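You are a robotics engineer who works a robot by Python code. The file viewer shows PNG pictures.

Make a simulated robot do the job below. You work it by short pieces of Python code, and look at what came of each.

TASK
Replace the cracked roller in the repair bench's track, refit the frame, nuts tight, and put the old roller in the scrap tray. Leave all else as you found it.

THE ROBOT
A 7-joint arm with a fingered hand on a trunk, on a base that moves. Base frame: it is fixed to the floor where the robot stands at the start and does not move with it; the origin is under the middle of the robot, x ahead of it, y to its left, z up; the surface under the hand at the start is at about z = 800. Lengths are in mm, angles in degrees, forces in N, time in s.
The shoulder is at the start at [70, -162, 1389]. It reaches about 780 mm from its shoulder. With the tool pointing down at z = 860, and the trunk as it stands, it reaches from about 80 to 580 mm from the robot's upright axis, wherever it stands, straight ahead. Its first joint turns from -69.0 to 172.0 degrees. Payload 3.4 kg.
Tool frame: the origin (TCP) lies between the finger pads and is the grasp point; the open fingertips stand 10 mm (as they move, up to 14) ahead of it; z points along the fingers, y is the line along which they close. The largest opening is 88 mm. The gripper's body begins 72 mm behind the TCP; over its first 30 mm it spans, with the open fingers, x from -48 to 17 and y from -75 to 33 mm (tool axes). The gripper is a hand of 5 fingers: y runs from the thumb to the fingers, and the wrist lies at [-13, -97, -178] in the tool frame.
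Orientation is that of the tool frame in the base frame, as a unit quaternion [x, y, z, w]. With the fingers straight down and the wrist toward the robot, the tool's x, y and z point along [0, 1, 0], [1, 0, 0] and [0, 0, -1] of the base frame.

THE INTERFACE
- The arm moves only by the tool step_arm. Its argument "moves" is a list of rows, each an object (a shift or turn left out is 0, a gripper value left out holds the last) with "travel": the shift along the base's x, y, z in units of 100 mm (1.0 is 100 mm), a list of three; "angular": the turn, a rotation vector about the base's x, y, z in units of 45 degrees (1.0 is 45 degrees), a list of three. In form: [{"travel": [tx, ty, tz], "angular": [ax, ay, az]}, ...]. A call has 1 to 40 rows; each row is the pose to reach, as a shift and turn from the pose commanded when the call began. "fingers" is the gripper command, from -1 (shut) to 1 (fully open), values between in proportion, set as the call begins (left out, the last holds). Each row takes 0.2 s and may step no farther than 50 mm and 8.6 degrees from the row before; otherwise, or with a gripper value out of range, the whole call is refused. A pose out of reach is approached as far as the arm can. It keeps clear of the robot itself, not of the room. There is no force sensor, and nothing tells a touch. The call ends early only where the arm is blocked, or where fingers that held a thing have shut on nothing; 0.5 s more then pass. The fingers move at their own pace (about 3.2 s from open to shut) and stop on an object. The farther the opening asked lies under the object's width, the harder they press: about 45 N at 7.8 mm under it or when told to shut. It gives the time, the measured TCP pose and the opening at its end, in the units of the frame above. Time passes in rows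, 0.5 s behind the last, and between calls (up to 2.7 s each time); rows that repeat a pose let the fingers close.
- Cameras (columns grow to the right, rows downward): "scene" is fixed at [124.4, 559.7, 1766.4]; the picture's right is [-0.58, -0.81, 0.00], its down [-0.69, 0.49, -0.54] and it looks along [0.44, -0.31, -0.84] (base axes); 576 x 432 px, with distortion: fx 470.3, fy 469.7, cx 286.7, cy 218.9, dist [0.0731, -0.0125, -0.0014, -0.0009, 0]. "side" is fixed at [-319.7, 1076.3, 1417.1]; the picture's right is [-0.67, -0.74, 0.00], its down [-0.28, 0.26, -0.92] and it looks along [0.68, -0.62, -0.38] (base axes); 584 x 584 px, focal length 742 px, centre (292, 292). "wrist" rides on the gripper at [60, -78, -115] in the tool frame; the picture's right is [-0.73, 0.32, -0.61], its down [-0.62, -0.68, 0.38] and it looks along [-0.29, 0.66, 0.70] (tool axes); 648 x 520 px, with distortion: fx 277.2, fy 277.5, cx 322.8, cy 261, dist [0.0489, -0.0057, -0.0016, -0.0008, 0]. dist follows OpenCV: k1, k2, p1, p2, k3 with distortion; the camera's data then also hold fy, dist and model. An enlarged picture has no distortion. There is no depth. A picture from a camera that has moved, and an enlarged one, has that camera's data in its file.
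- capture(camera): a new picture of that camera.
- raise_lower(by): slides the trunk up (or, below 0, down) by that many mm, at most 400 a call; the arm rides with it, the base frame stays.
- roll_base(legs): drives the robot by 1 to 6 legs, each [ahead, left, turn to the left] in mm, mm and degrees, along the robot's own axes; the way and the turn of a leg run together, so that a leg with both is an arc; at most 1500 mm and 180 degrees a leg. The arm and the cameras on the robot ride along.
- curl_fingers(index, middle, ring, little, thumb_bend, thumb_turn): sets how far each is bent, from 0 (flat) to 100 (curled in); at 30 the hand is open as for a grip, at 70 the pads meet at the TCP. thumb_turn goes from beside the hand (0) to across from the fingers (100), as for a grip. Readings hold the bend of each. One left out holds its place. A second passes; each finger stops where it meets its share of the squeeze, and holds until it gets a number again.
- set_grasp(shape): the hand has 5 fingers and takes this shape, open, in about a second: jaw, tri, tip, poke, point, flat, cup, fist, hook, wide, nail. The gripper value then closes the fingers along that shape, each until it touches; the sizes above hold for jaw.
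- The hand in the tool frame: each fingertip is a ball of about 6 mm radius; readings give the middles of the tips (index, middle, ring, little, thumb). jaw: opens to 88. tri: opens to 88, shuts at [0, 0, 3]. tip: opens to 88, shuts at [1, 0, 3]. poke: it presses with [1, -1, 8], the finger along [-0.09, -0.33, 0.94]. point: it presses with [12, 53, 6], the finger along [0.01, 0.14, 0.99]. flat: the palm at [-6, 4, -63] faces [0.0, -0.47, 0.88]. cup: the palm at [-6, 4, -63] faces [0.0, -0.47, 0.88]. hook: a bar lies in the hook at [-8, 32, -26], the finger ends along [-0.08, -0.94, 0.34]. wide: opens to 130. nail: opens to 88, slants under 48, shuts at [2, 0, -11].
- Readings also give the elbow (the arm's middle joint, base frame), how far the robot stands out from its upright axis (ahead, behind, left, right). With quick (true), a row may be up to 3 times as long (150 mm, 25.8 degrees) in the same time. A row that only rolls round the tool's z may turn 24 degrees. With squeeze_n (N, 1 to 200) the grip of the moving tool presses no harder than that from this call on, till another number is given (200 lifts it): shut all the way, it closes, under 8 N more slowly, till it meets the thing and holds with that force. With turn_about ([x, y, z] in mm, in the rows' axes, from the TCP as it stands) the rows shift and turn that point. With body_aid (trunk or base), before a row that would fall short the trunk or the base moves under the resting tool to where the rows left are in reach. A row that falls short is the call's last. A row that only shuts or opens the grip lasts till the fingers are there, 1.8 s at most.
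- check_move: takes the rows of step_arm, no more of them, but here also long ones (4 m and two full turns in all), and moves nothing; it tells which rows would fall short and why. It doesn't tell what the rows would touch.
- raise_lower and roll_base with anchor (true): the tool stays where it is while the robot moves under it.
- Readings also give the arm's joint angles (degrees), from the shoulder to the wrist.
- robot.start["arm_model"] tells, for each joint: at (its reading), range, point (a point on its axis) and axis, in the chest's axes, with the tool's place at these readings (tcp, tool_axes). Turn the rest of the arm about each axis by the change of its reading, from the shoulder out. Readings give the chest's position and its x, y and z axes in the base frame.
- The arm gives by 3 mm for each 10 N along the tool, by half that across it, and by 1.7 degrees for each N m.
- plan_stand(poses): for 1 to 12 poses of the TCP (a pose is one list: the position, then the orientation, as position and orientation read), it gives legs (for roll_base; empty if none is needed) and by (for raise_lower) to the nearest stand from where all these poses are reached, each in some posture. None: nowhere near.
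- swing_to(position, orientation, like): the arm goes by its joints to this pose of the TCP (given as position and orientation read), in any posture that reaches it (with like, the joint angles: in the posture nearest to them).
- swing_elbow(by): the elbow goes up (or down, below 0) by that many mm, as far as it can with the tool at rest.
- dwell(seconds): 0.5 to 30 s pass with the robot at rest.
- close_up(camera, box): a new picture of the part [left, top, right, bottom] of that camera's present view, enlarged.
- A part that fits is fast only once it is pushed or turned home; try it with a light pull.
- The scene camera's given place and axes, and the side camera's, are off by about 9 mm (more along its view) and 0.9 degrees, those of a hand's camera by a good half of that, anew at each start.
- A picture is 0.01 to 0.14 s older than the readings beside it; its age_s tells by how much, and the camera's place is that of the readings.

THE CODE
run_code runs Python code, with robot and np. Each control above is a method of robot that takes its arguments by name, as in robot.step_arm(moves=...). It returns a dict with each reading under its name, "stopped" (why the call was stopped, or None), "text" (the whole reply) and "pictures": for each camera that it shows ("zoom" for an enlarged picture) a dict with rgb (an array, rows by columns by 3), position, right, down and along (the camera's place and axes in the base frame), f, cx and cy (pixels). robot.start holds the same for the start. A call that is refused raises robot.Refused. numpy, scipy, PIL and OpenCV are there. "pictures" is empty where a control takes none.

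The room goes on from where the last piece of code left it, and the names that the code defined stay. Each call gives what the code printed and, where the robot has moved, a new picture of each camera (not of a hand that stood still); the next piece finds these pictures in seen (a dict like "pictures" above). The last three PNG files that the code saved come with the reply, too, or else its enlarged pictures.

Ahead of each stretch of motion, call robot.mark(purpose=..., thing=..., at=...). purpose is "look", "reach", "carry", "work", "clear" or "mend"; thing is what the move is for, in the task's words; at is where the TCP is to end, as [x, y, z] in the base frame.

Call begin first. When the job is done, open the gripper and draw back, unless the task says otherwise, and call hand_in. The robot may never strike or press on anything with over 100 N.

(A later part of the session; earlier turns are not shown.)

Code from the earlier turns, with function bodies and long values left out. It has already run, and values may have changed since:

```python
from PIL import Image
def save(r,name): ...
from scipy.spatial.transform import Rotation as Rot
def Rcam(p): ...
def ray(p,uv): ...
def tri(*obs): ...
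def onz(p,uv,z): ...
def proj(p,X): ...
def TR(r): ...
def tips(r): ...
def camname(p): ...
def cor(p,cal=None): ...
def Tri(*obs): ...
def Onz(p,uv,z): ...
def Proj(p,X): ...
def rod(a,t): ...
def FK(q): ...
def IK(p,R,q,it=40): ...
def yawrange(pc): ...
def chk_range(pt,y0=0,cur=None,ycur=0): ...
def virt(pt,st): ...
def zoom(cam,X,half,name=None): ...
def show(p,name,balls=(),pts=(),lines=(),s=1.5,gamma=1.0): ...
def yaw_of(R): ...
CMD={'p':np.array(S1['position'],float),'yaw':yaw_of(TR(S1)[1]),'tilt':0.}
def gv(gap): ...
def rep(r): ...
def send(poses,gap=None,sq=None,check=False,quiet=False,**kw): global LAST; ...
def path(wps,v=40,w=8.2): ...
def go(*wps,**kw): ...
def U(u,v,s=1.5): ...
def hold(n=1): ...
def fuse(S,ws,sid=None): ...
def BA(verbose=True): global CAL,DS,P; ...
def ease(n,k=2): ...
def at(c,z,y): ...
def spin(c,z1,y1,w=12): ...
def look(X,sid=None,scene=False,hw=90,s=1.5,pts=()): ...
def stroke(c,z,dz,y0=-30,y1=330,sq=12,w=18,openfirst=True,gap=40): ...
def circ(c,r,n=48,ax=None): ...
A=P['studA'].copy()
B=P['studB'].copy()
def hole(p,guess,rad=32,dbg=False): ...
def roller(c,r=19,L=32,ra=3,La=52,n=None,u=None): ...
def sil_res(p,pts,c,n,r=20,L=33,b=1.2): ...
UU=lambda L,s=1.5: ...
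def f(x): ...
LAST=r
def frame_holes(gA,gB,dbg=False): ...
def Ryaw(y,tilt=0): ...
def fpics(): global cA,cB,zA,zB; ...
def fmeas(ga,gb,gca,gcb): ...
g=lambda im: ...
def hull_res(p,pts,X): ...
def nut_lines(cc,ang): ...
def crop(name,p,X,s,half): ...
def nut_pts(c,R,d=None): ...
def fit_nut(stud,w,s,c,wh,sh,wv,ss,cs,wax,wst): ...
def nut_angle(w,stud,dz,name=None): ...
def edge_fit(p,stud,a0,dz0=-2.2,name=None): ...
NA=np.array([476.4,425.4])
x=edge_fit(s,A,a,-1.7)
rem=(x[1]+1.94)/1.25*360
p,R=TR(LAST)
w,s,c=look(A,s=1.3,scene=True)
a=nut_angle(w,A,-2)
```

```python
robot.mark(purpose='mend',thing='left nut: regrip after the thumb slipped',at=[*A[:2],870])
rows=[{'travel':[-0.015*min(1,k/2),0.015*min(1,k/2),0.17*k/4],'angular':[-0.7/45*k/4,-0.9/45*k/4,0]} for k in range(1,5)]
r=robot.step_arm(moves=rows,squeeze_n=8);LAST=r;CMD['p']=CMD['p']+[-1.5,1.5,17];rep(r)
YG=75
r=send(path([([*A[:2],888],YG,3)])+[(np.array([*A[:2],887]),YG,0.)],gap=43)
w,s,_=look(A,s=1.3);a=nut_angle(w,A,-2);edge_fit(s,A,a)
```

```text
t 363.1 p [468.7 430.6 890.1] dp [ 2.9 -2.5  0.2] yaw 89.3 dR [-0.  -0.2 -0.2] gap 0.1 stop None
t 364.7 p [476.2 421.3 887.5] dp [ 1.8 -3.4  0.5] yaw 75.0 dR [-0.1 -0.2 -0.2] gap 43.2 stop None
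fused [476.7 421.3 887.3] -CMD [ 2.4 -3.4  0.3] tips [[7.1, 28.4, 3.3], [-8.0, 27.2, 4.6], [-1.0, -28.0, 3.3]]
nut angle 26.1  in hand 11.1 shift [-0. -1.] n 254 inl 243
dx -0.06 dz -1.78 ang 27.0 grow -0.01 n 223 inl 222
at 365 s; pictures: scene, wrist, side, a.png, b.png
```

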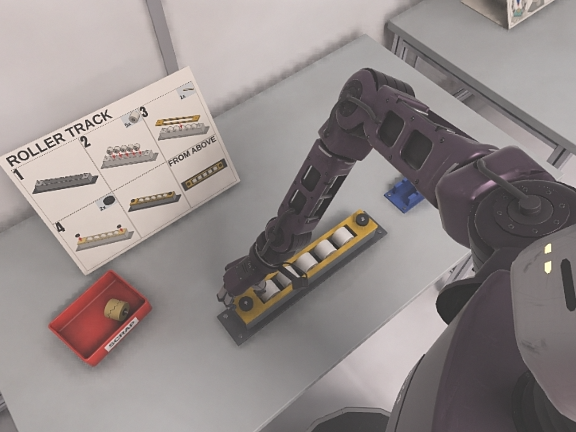

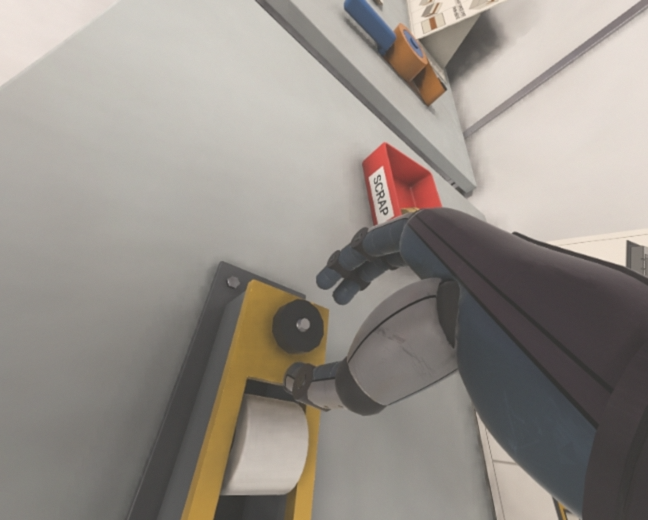

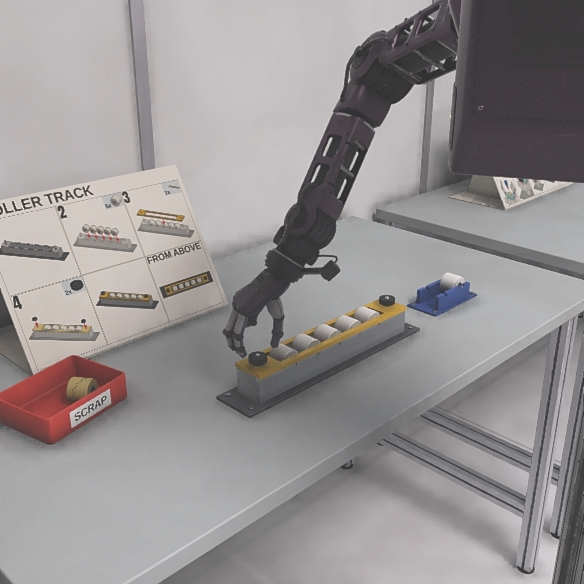

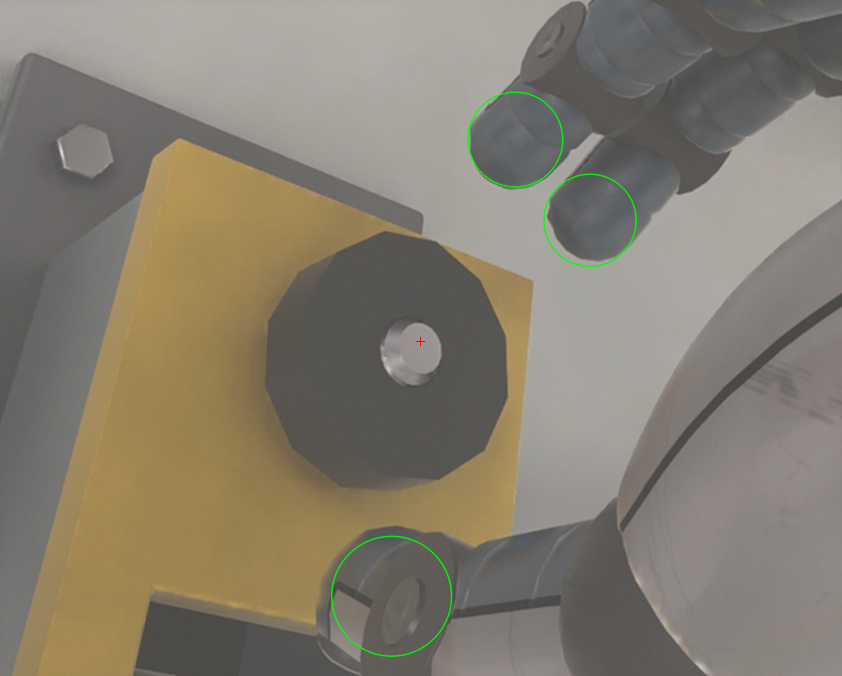

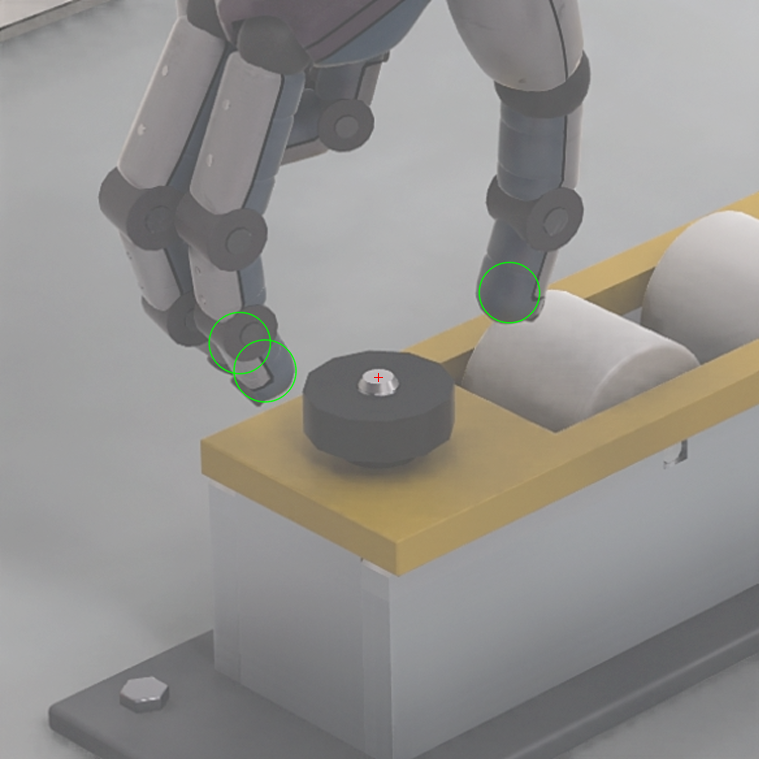

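```python
OFF=np.array([2.4,-2.6,0.3]);NA=A[:2]-OFF[:2];GX=np.array([0.,0,0])
r=go((at(NA,884,135),135),(at(NA,870.0,162),162,4))
w,s,_=look(A,s=1.3);a=nut_angle(w,A,-1.8)
robot.mark(purpose='work',thing='left nut: tighten',at=[*A[:2],870])
r=send(hold(1),gap=0,sq=14);w,s,_=look(A);nut_angle(w,A,-1.8)
r=send(spin(NA,869.8,97,w=10))
w,s,_=look(A,s=1.3);a=nut_angle(w,A,-2,'a.png');edge_fit(s,A,a)
```

```text
t 367.6 p [475.4 427.6 870. ] dp [3.4 0.3 0. ] yaw 162.0 dR [ 0.3 -0.1  0. ] gap 43.2 stop None
fused [475.1 426.8 869.9] -CMD [ 3.1 -0.5 -0.1] tips [[7.1, 28.4, 3.3], [-8.0, 27.2, 4.6], [-1.0, -28.0, 3.3]]
nut angle 26.8  in hand 14.8 shift [1.4 0.5] n 273 inl 266
t 369.4 p [475.5 427.2 869.8] dp [ 3.5 -0.1 -0.2] yaw 162.0 dR [ 0.4 -0.1  0.2] gap 20.7 stop None
fused [475.2 426.3 869.5] -CMD [ 3.2 -0.9 -0.5] tips [[8.7, 15.8, 2.5], [-6.2, 15.4, 4.4], [0.0, -18.3, 2.0]]
nut angle 26.7  in hand 14.7 shift [1.3 0.4] n 236 inl 180
t 371.5 p [475.9 424.7 870.7] dp [ 3.9 -2.6  0.9] yaw 97.0 dR [ 0.1 -0.2 -0. ] gap 20.8 stop None
fused [474.4 424.7 870.2] -CMD [ 2.4 -2.6  0.4] tips [[7.6, 16.9, 3.3], [-6.2, 15.4, 4.4], [0.0, -18.3, 2.0]]
nut angle 23.1  in hand 16.1 shift [ 0.1 -0.3] n 285 inl 199
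dx -0.19 dz -2.10 ang 25.7 grow 0.06 n 87 inl 79
at 372 s; pictures: scene, wrist, side, b.png, a.png
```

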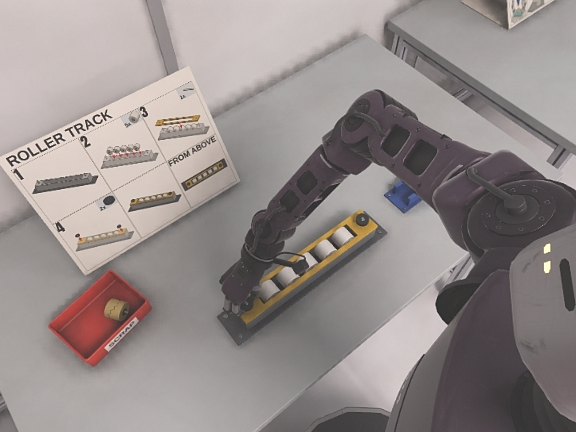

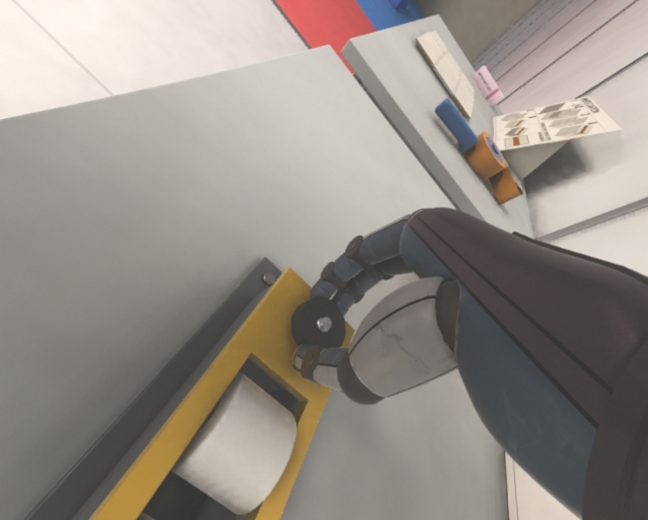

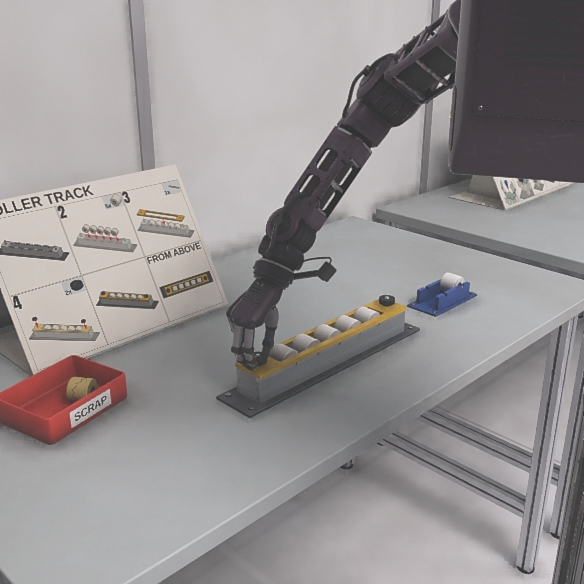

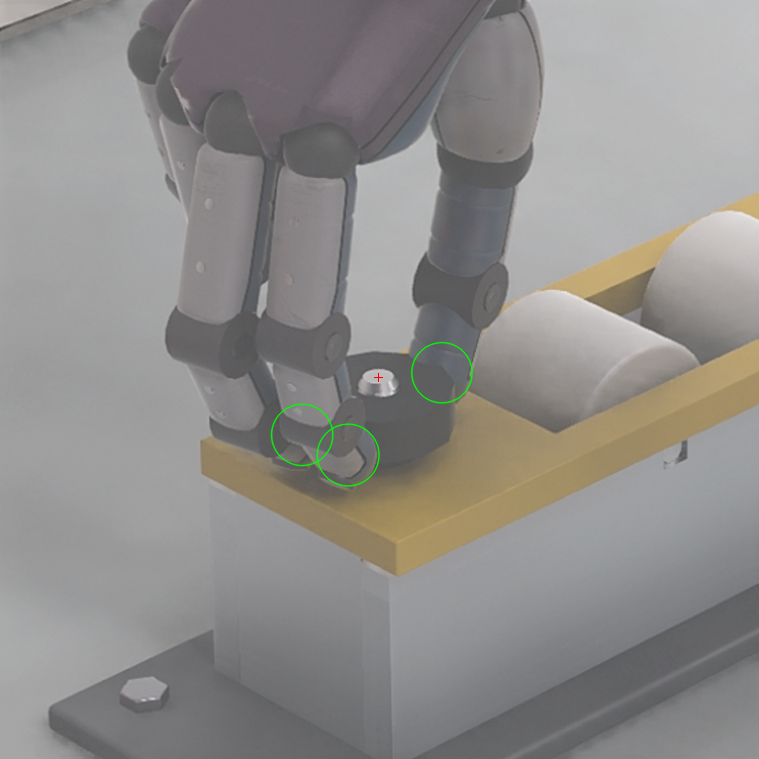

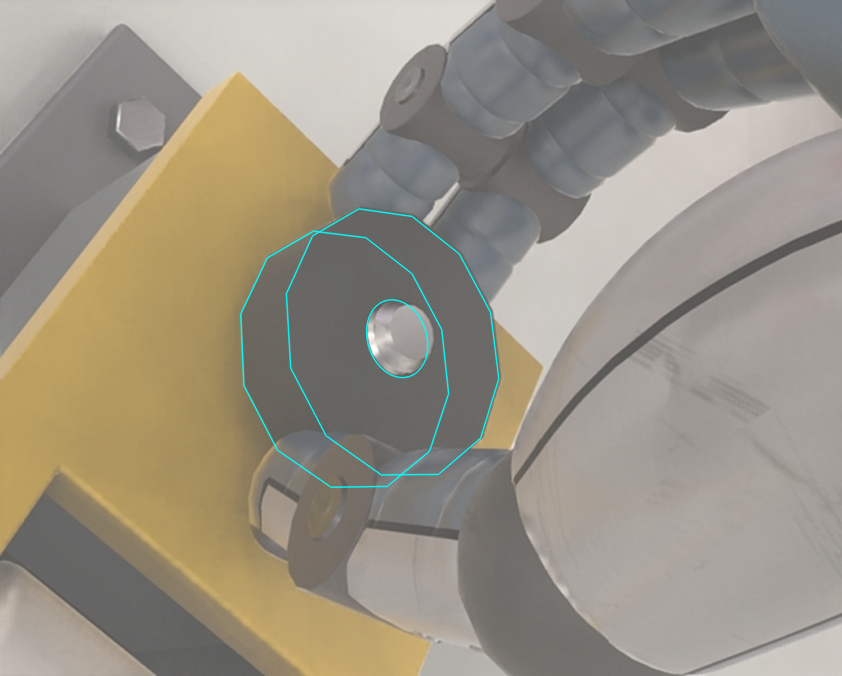

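```python
def pull(dy,sq,a_prev):
    r=send(spin(NA,CMD['p'][2],CMD['yaw']-dy,w=9),gap=0,sq=sq)
    w,s,_=look(A,s=1.3);a=nut_angle(w,A,-2,'a.png');t=(a_prev-a+3)%30-3
    p,R=TR(LAST);off=R.T@(A-p);print('turned %.1f of %d'%(t,dy),'nut in tool',off[:2]);return a,t,np.linalg.norm(off[:2])
tot=17
for sq in (18,22,26):
    a,t,off=pull(24,sq,a);tot+=t
    if off>3.5 or t<10: break
print(tot)
```

```text
t 373.0 p [475.8 424.3 868.7] dp [ 3.8 -3.  -1.1] yaw 73.0 dR [-0.1 -0.6  0.1] gap 19.3 stop None
fused [476.  424.6 868.7] -CMD [ 4.  -2.7 -1.1] tips [[7.1, 15.7, 2.0], [-7.4, 15.1, 3.6], [-2.2, -16.8, 2.2]]
nut angle 13.0  in hand 30.0 shift [-0.4 -0.7] n 252 inl 184
turned 10.2 of 24 nut in tool [ 1.5 -0.4]
t 374.6 p [476.3 423.8 868.8] dp [ 4.3 -3.5 -1. ] yaw 49.0 dR [-0.2 -0.3  0.4] gap 17.3 stop None
fused [475.9 423.7 868.6] -CMD [ 3.9 -3.5 -1.2] tips [[8.1, 16.1, 2.6], [-6.6, 15.2, 3.1], [-3.5, -17.4, 1.5]]
nut angle 25.5  in hand 6.5 shift [-0.4 -0.5] n 246 inl 210
turned 17.4 of 24 nut in tool [ 1.8 -0.3]
t 376.2 p [476.  423.1 869.5] dp [ 4.  -4.2 -0.3] yaw 25.0 dR [-0.5 -0.2  0.3] gap 16.8 stop None
fused [475.9 422.7 868.9] -CMD [ 3.9 -4.6 -0.9] tips [[5.3, 15.2, 3.5], [-9.9, 13.3, 3.6], [-3.7, -17.0, 2.0]]
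nut angle 10.1  in hand 15.1 shift [-0.4 -0.1] n 293 inl 222
turned 15.4 of 24 nut in tool [ 2.4 -0.5]
59.9943598308508
at 376 s; pictures: scene, wrist, side, b.png, a.png
```

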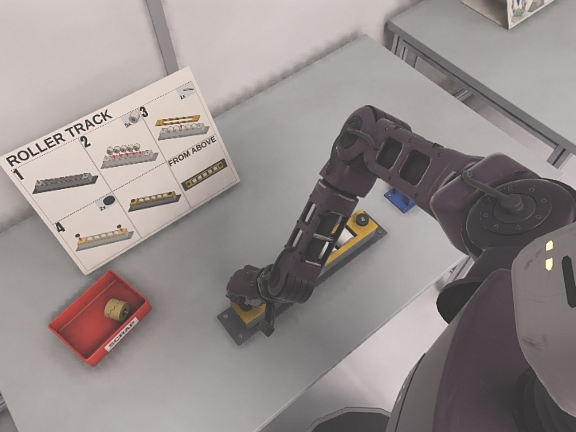

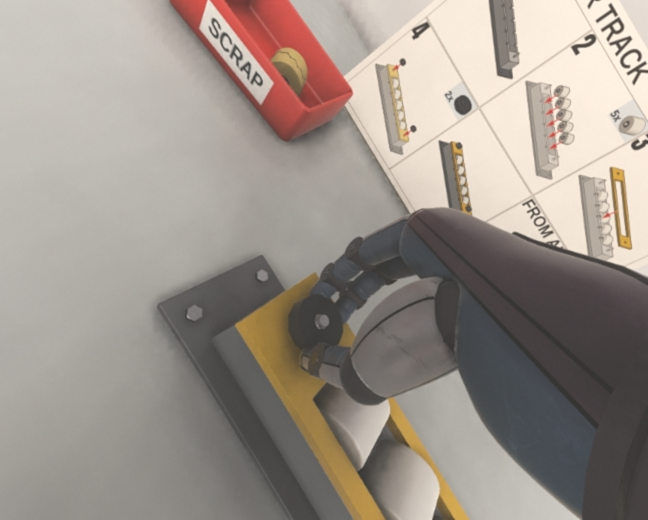

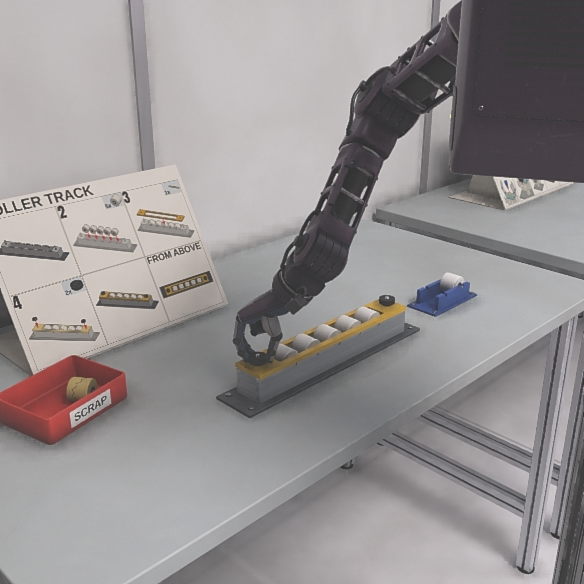

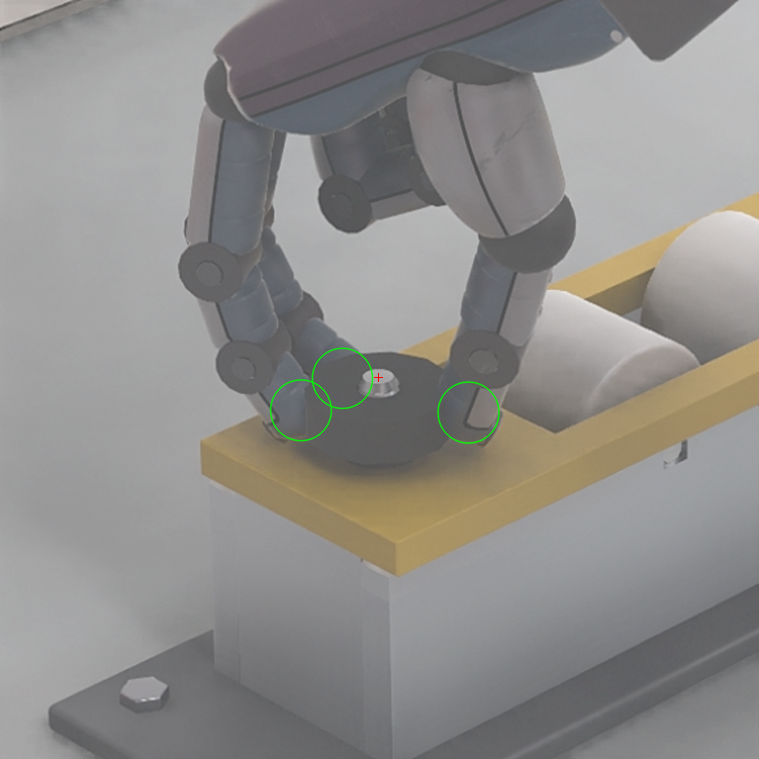

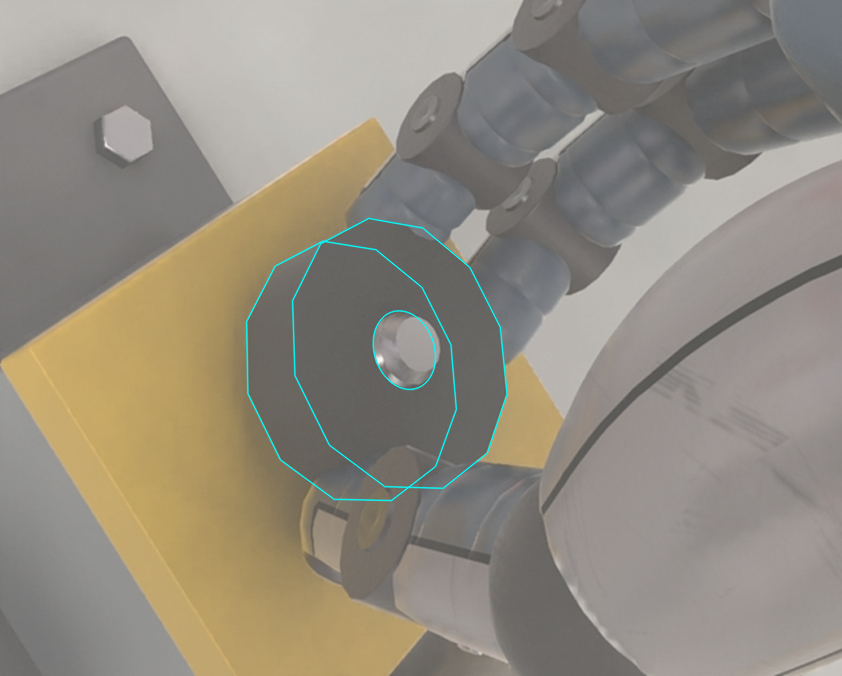

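```python
send(hold(1),gap=41,quiet=True)
NA=NA+[-0.7,0.6]
send(spin(NA,870.2,55,w=15))
w,s,_=look(A,s=1.3);a=nut_angle(w,A,-2,'a.png');edge_fit(s,A,a);p,R=TR(LAST);print(R.T@(A-p))
```

```text
t 378.9 p [474.  425.9 870.4] dp [ 2.7 -2.   0.2] yaw 55.0 dR [-0.4 -0.5 -0.2] gap 41.6 stop None
fused [473.7 425.2 869.6] -CMD [ 2.5 -2.7 -0.6] tips [[7.0, 26.7, 3.1], [-7.4, 26.4, 2.4], [-0.3, -28.2, 1.4]]
nut angle 11.0  in hand 16.0 shift [-0.5 -0.3] n 282 inl 284
dx -0.04 dz -1.93 ang 10.2 grow -0.01 n 205 inl 203
[-0.9 -0.1 -4.9]
at 379 s; pictures: scene, wrist, side, b.png, a.png
```

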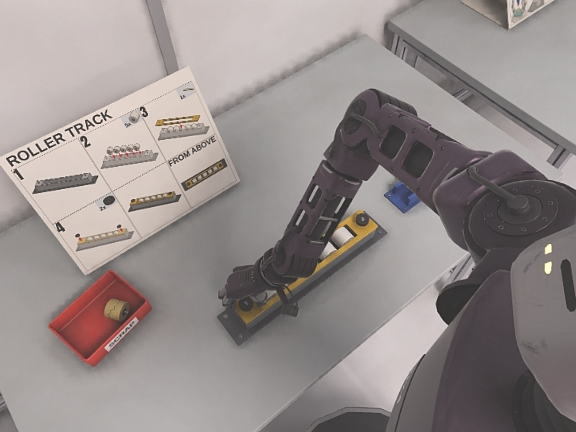

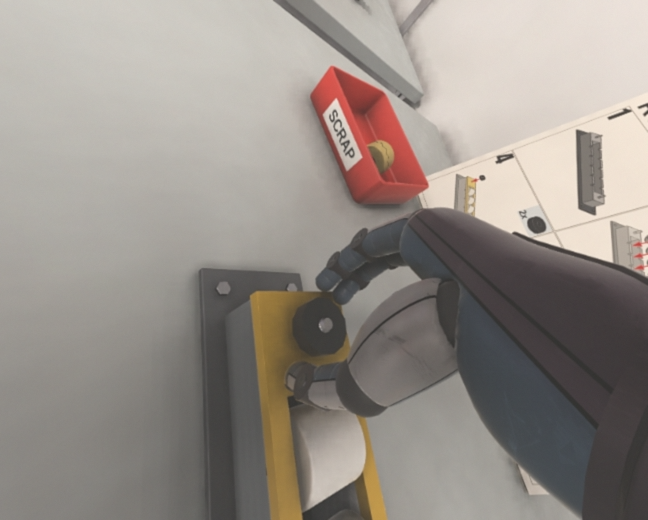

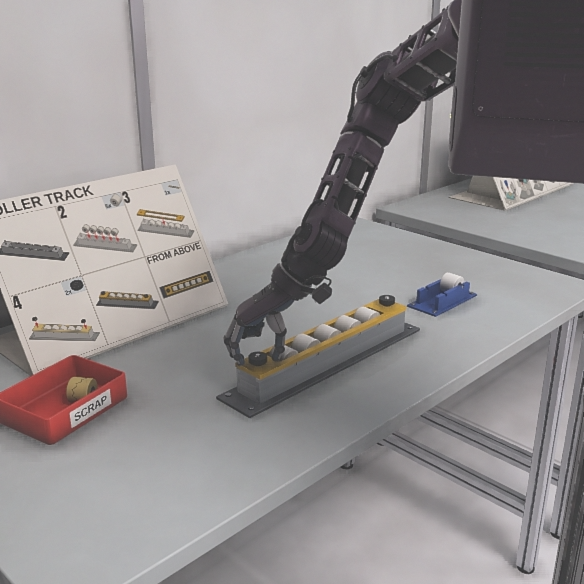

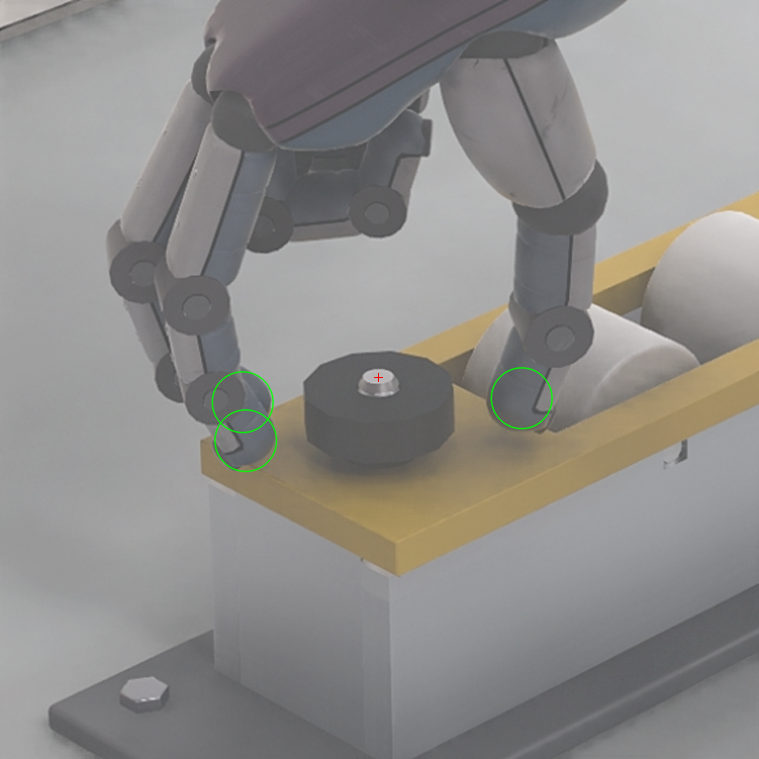

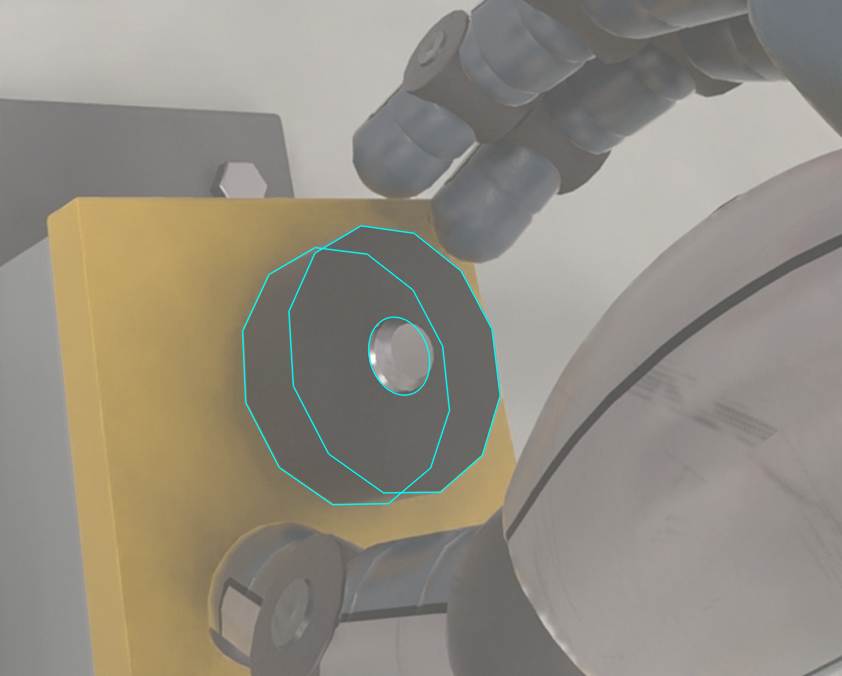

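```python
r=send(hold(3),gap=0,sq=32);a=10.2
a,t,off=pull(26,32,a);tot+=t
if off<3.5:
    a,t,off=pull(20,32,a);tot+=t
print(tot)
```

```text
t 381.6 p [474.4 425.9 870.4] dp [ 3.1 -2.   0.2] yaw 55.0 dR [-0.4 -0.4 -0.4] gap 15.3 stop None
t 383.1 p [473.3 426.6 870. ] dp [ 2.  -1.3 -0.2] yaw 29.0 dR [-0.5  0.   0.2] gap 14.2 stop None
fused [473.3 426.  869.7] -CMD [ 2.  -1.9 -0.5] tips [[12.5, 9.4, 1.7], [-7.7, 18.4, 3.9], [-6.2, -14.9, 1.1]]
nut angle 9.8  in hand 10.8 shift [0.8 0. ] n 266 inl 154
turned 0.4 of 26 nut in tool [-1.7  0.3]
t 384.6 p [473.1 428.1 869.8] dp [ 1.8  0.2 -0.4] yaw 9.0 dR [-0.2  0.3  0.8] gap 12.8 stop None
fused [472.4 427.6 869.4] -CMD [ 1.1 -0.2 -0.8] tips [[12.4, 7.2, 0.9], [-6.0, 18.9, 5.3], [-8.8, -13.7, 0.5]]
nut angle 2.9  in hand 23.9 shift [ 0.2 -0.4] n 230 inl 149
turned 7.0 of 20 nut in tool [-3.3  1.4]
67.32304999862441
at 385 s; pictures: scene, wrist, side, b.png, a.png
```

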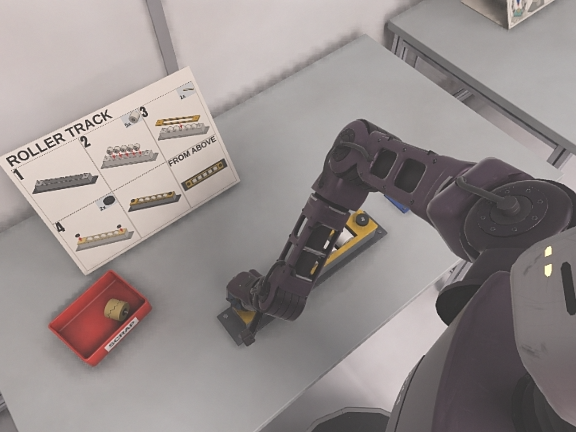

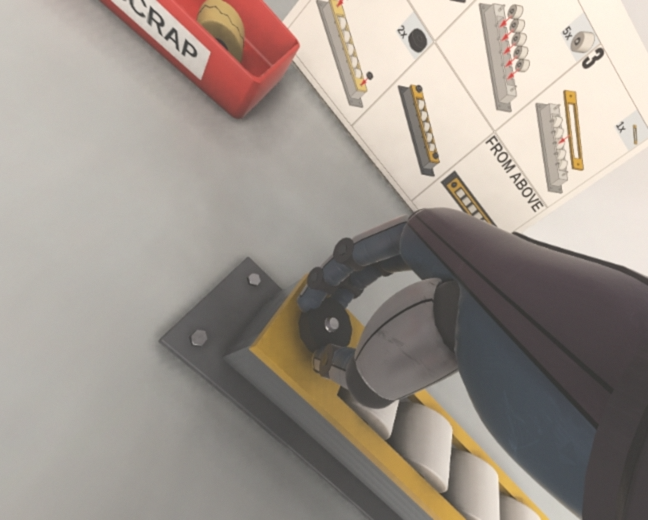

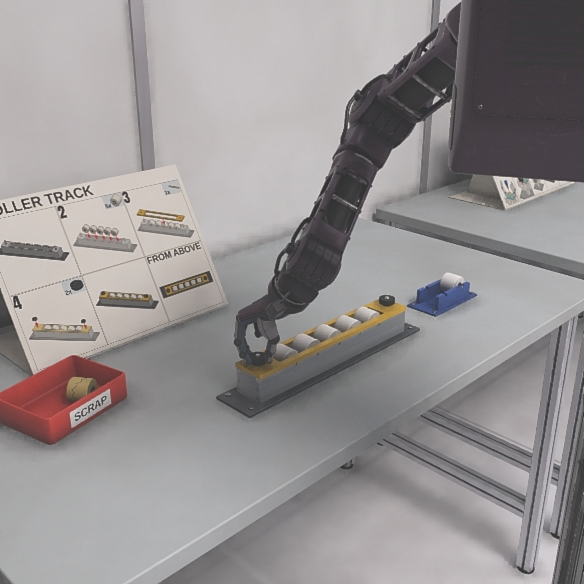

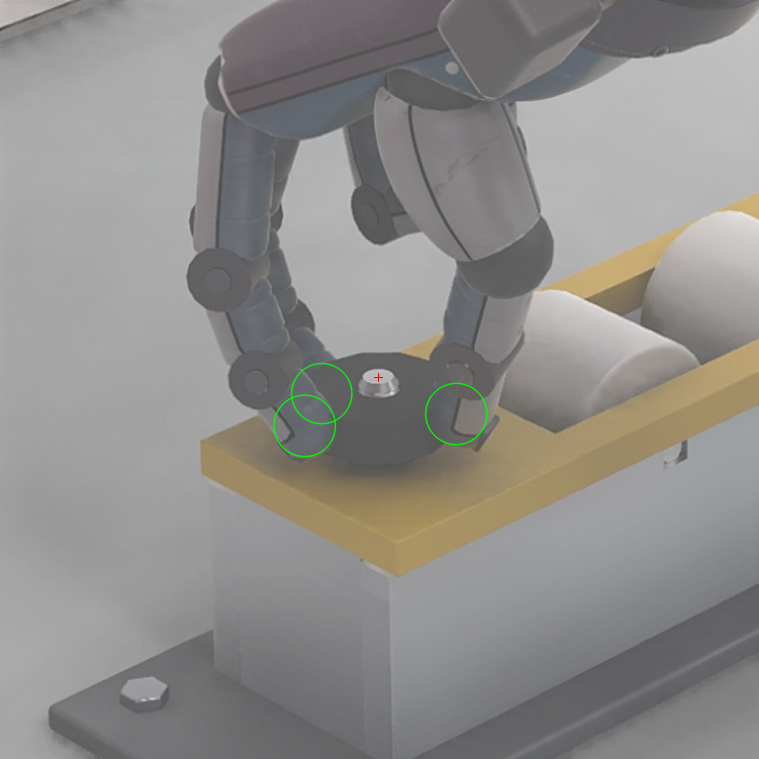

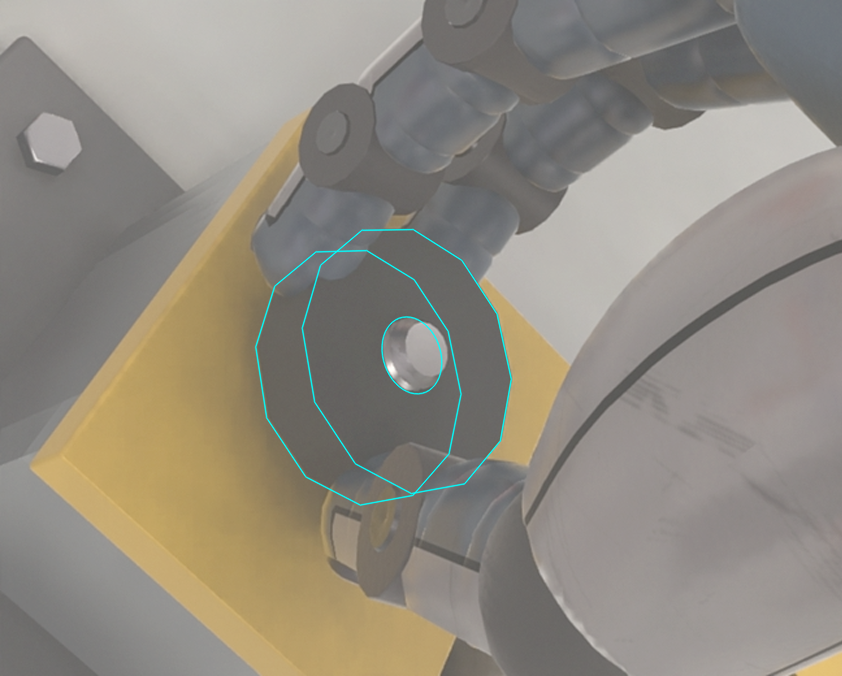

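```python
robot.mark(purpose='clear',thing='left nut',at=[430,400,1000])
send(hold(1),gap=44)
w,s,_=look(A);a=nut_angle(w,A,-2);edge_fit(s,A,a)
go((at(NA,895,9),9,10),quiet=True)
ps=path([([NA[0]-5,NA[1]-3,935],15),([430,400,1000],40,30)]);c=send(ps,check=True);print(c);assert c.startswith('every')
send(ps,gap=88)
zA=zoom('side',A,48);zB=zoom('side',B,48);edge_fit(zA,A,a);edge_fit(zB,B,1)
save(robot.close_up(camera='side',box=[205,250,485,450]),'a.png');save(robot.close_up(camera='scene',box=[35,150,460,380]),'b.png')
Image.fromarray(np.hstack([zA['rgb'],zB['rgb']]).astype(np.uint8)).save('c.png')
```

```text
t 386.7 p [475.4 425.1 868.5] dp [ 4.1 -2.8 -1.7] yaw 9.0 dR [-0.4  0.2  0.1] gap 44.4 stop None
fused [475.4 425.4 869.3] -CMD [ 4.1 -2.5 -0.9] tips [[6.7, 27.6, 3.6], [-6.8, 28.5, 3.2], [0.0, -29.2, 3.2]]
nut angle 3.0  in hand 24.0 shift [ 1.2 -0.6] n 263 inl 245
dx -0.07 dz -1.95 ang 3.4 grow 0.00 n 147 inl 146
every row is in reach
fingertips at the last pose, as now bent (base frame): [[451.0, 421.0, 997.0], [459.0, 410.0, 997.0], [442.0, 378.0, 1046.0], [447.0, 371.0, 1052.0], [411.0, 379.0, 997.0]]
t 389.5 p [433.3 399.7 998.8] dp [ 3.3 -0.3 -1.2] yaw 40.0 dR [-0.4 -0.2  0.1] gap 79.8 stop None
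dx -0.06 dz -1.95 ang 3.6 grow 0.01 n 224 inl 222
dx -0.08 dz -1.87 ang 0.4 grow -0.02 n 203 inl 203
at 390 s; pictures: scene, wrist, side, a.png, b.png, c.png
```

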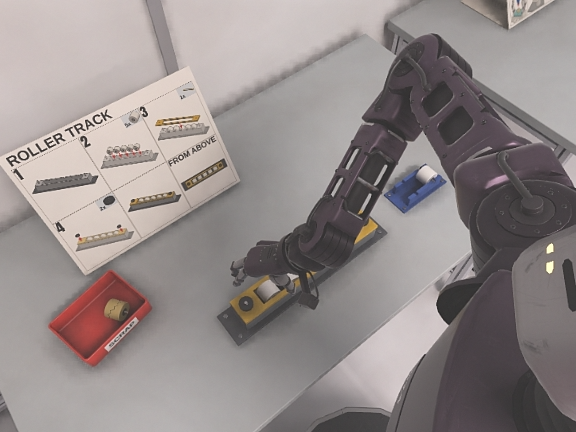

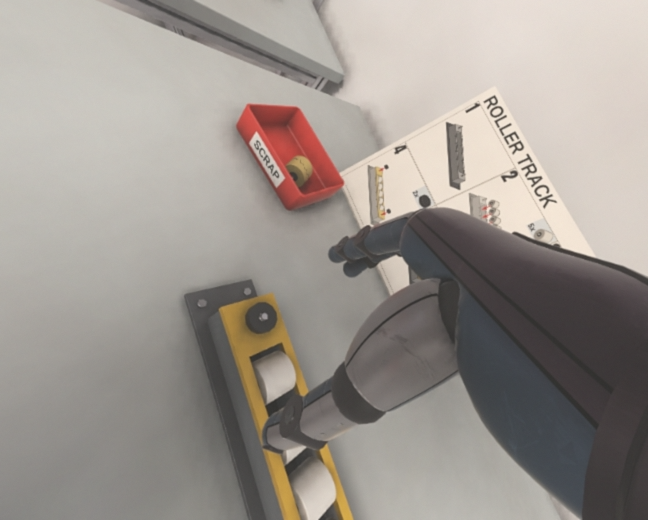

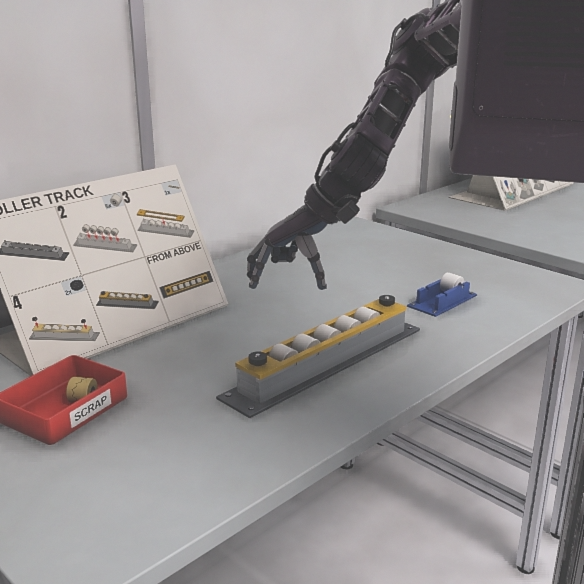

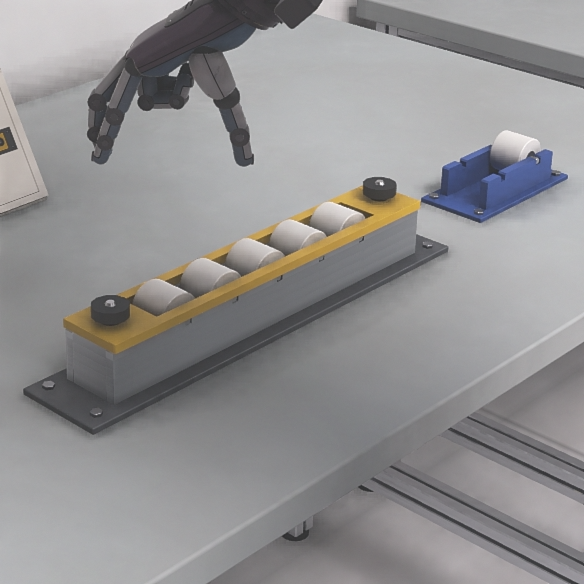

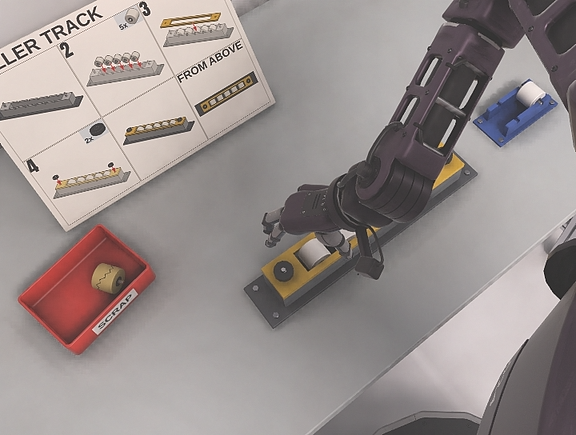

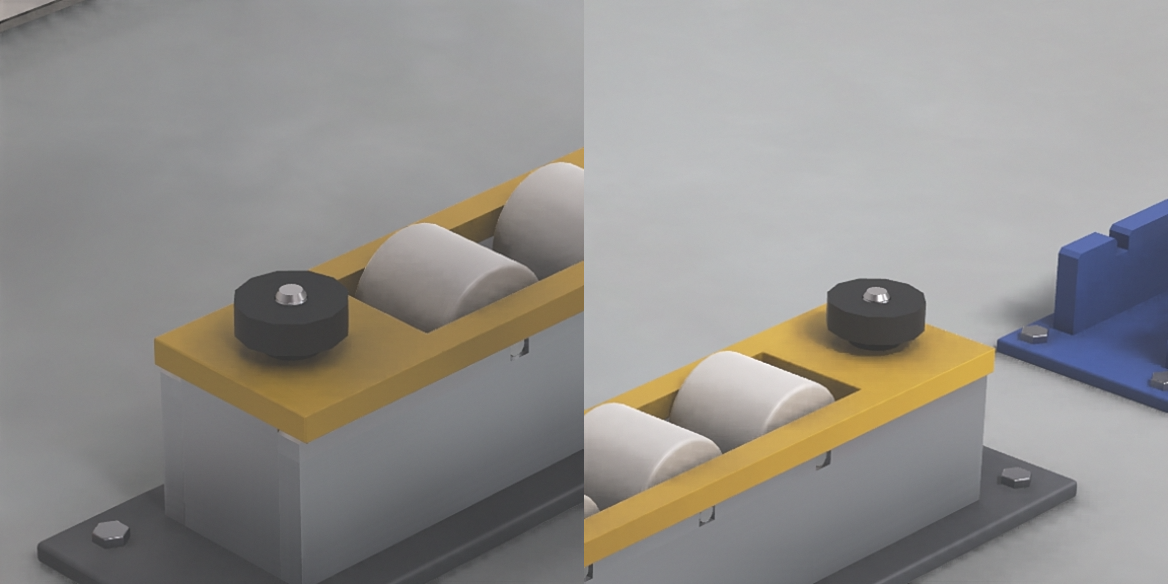

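Request:
hand_in()

```text
Handed in.
```

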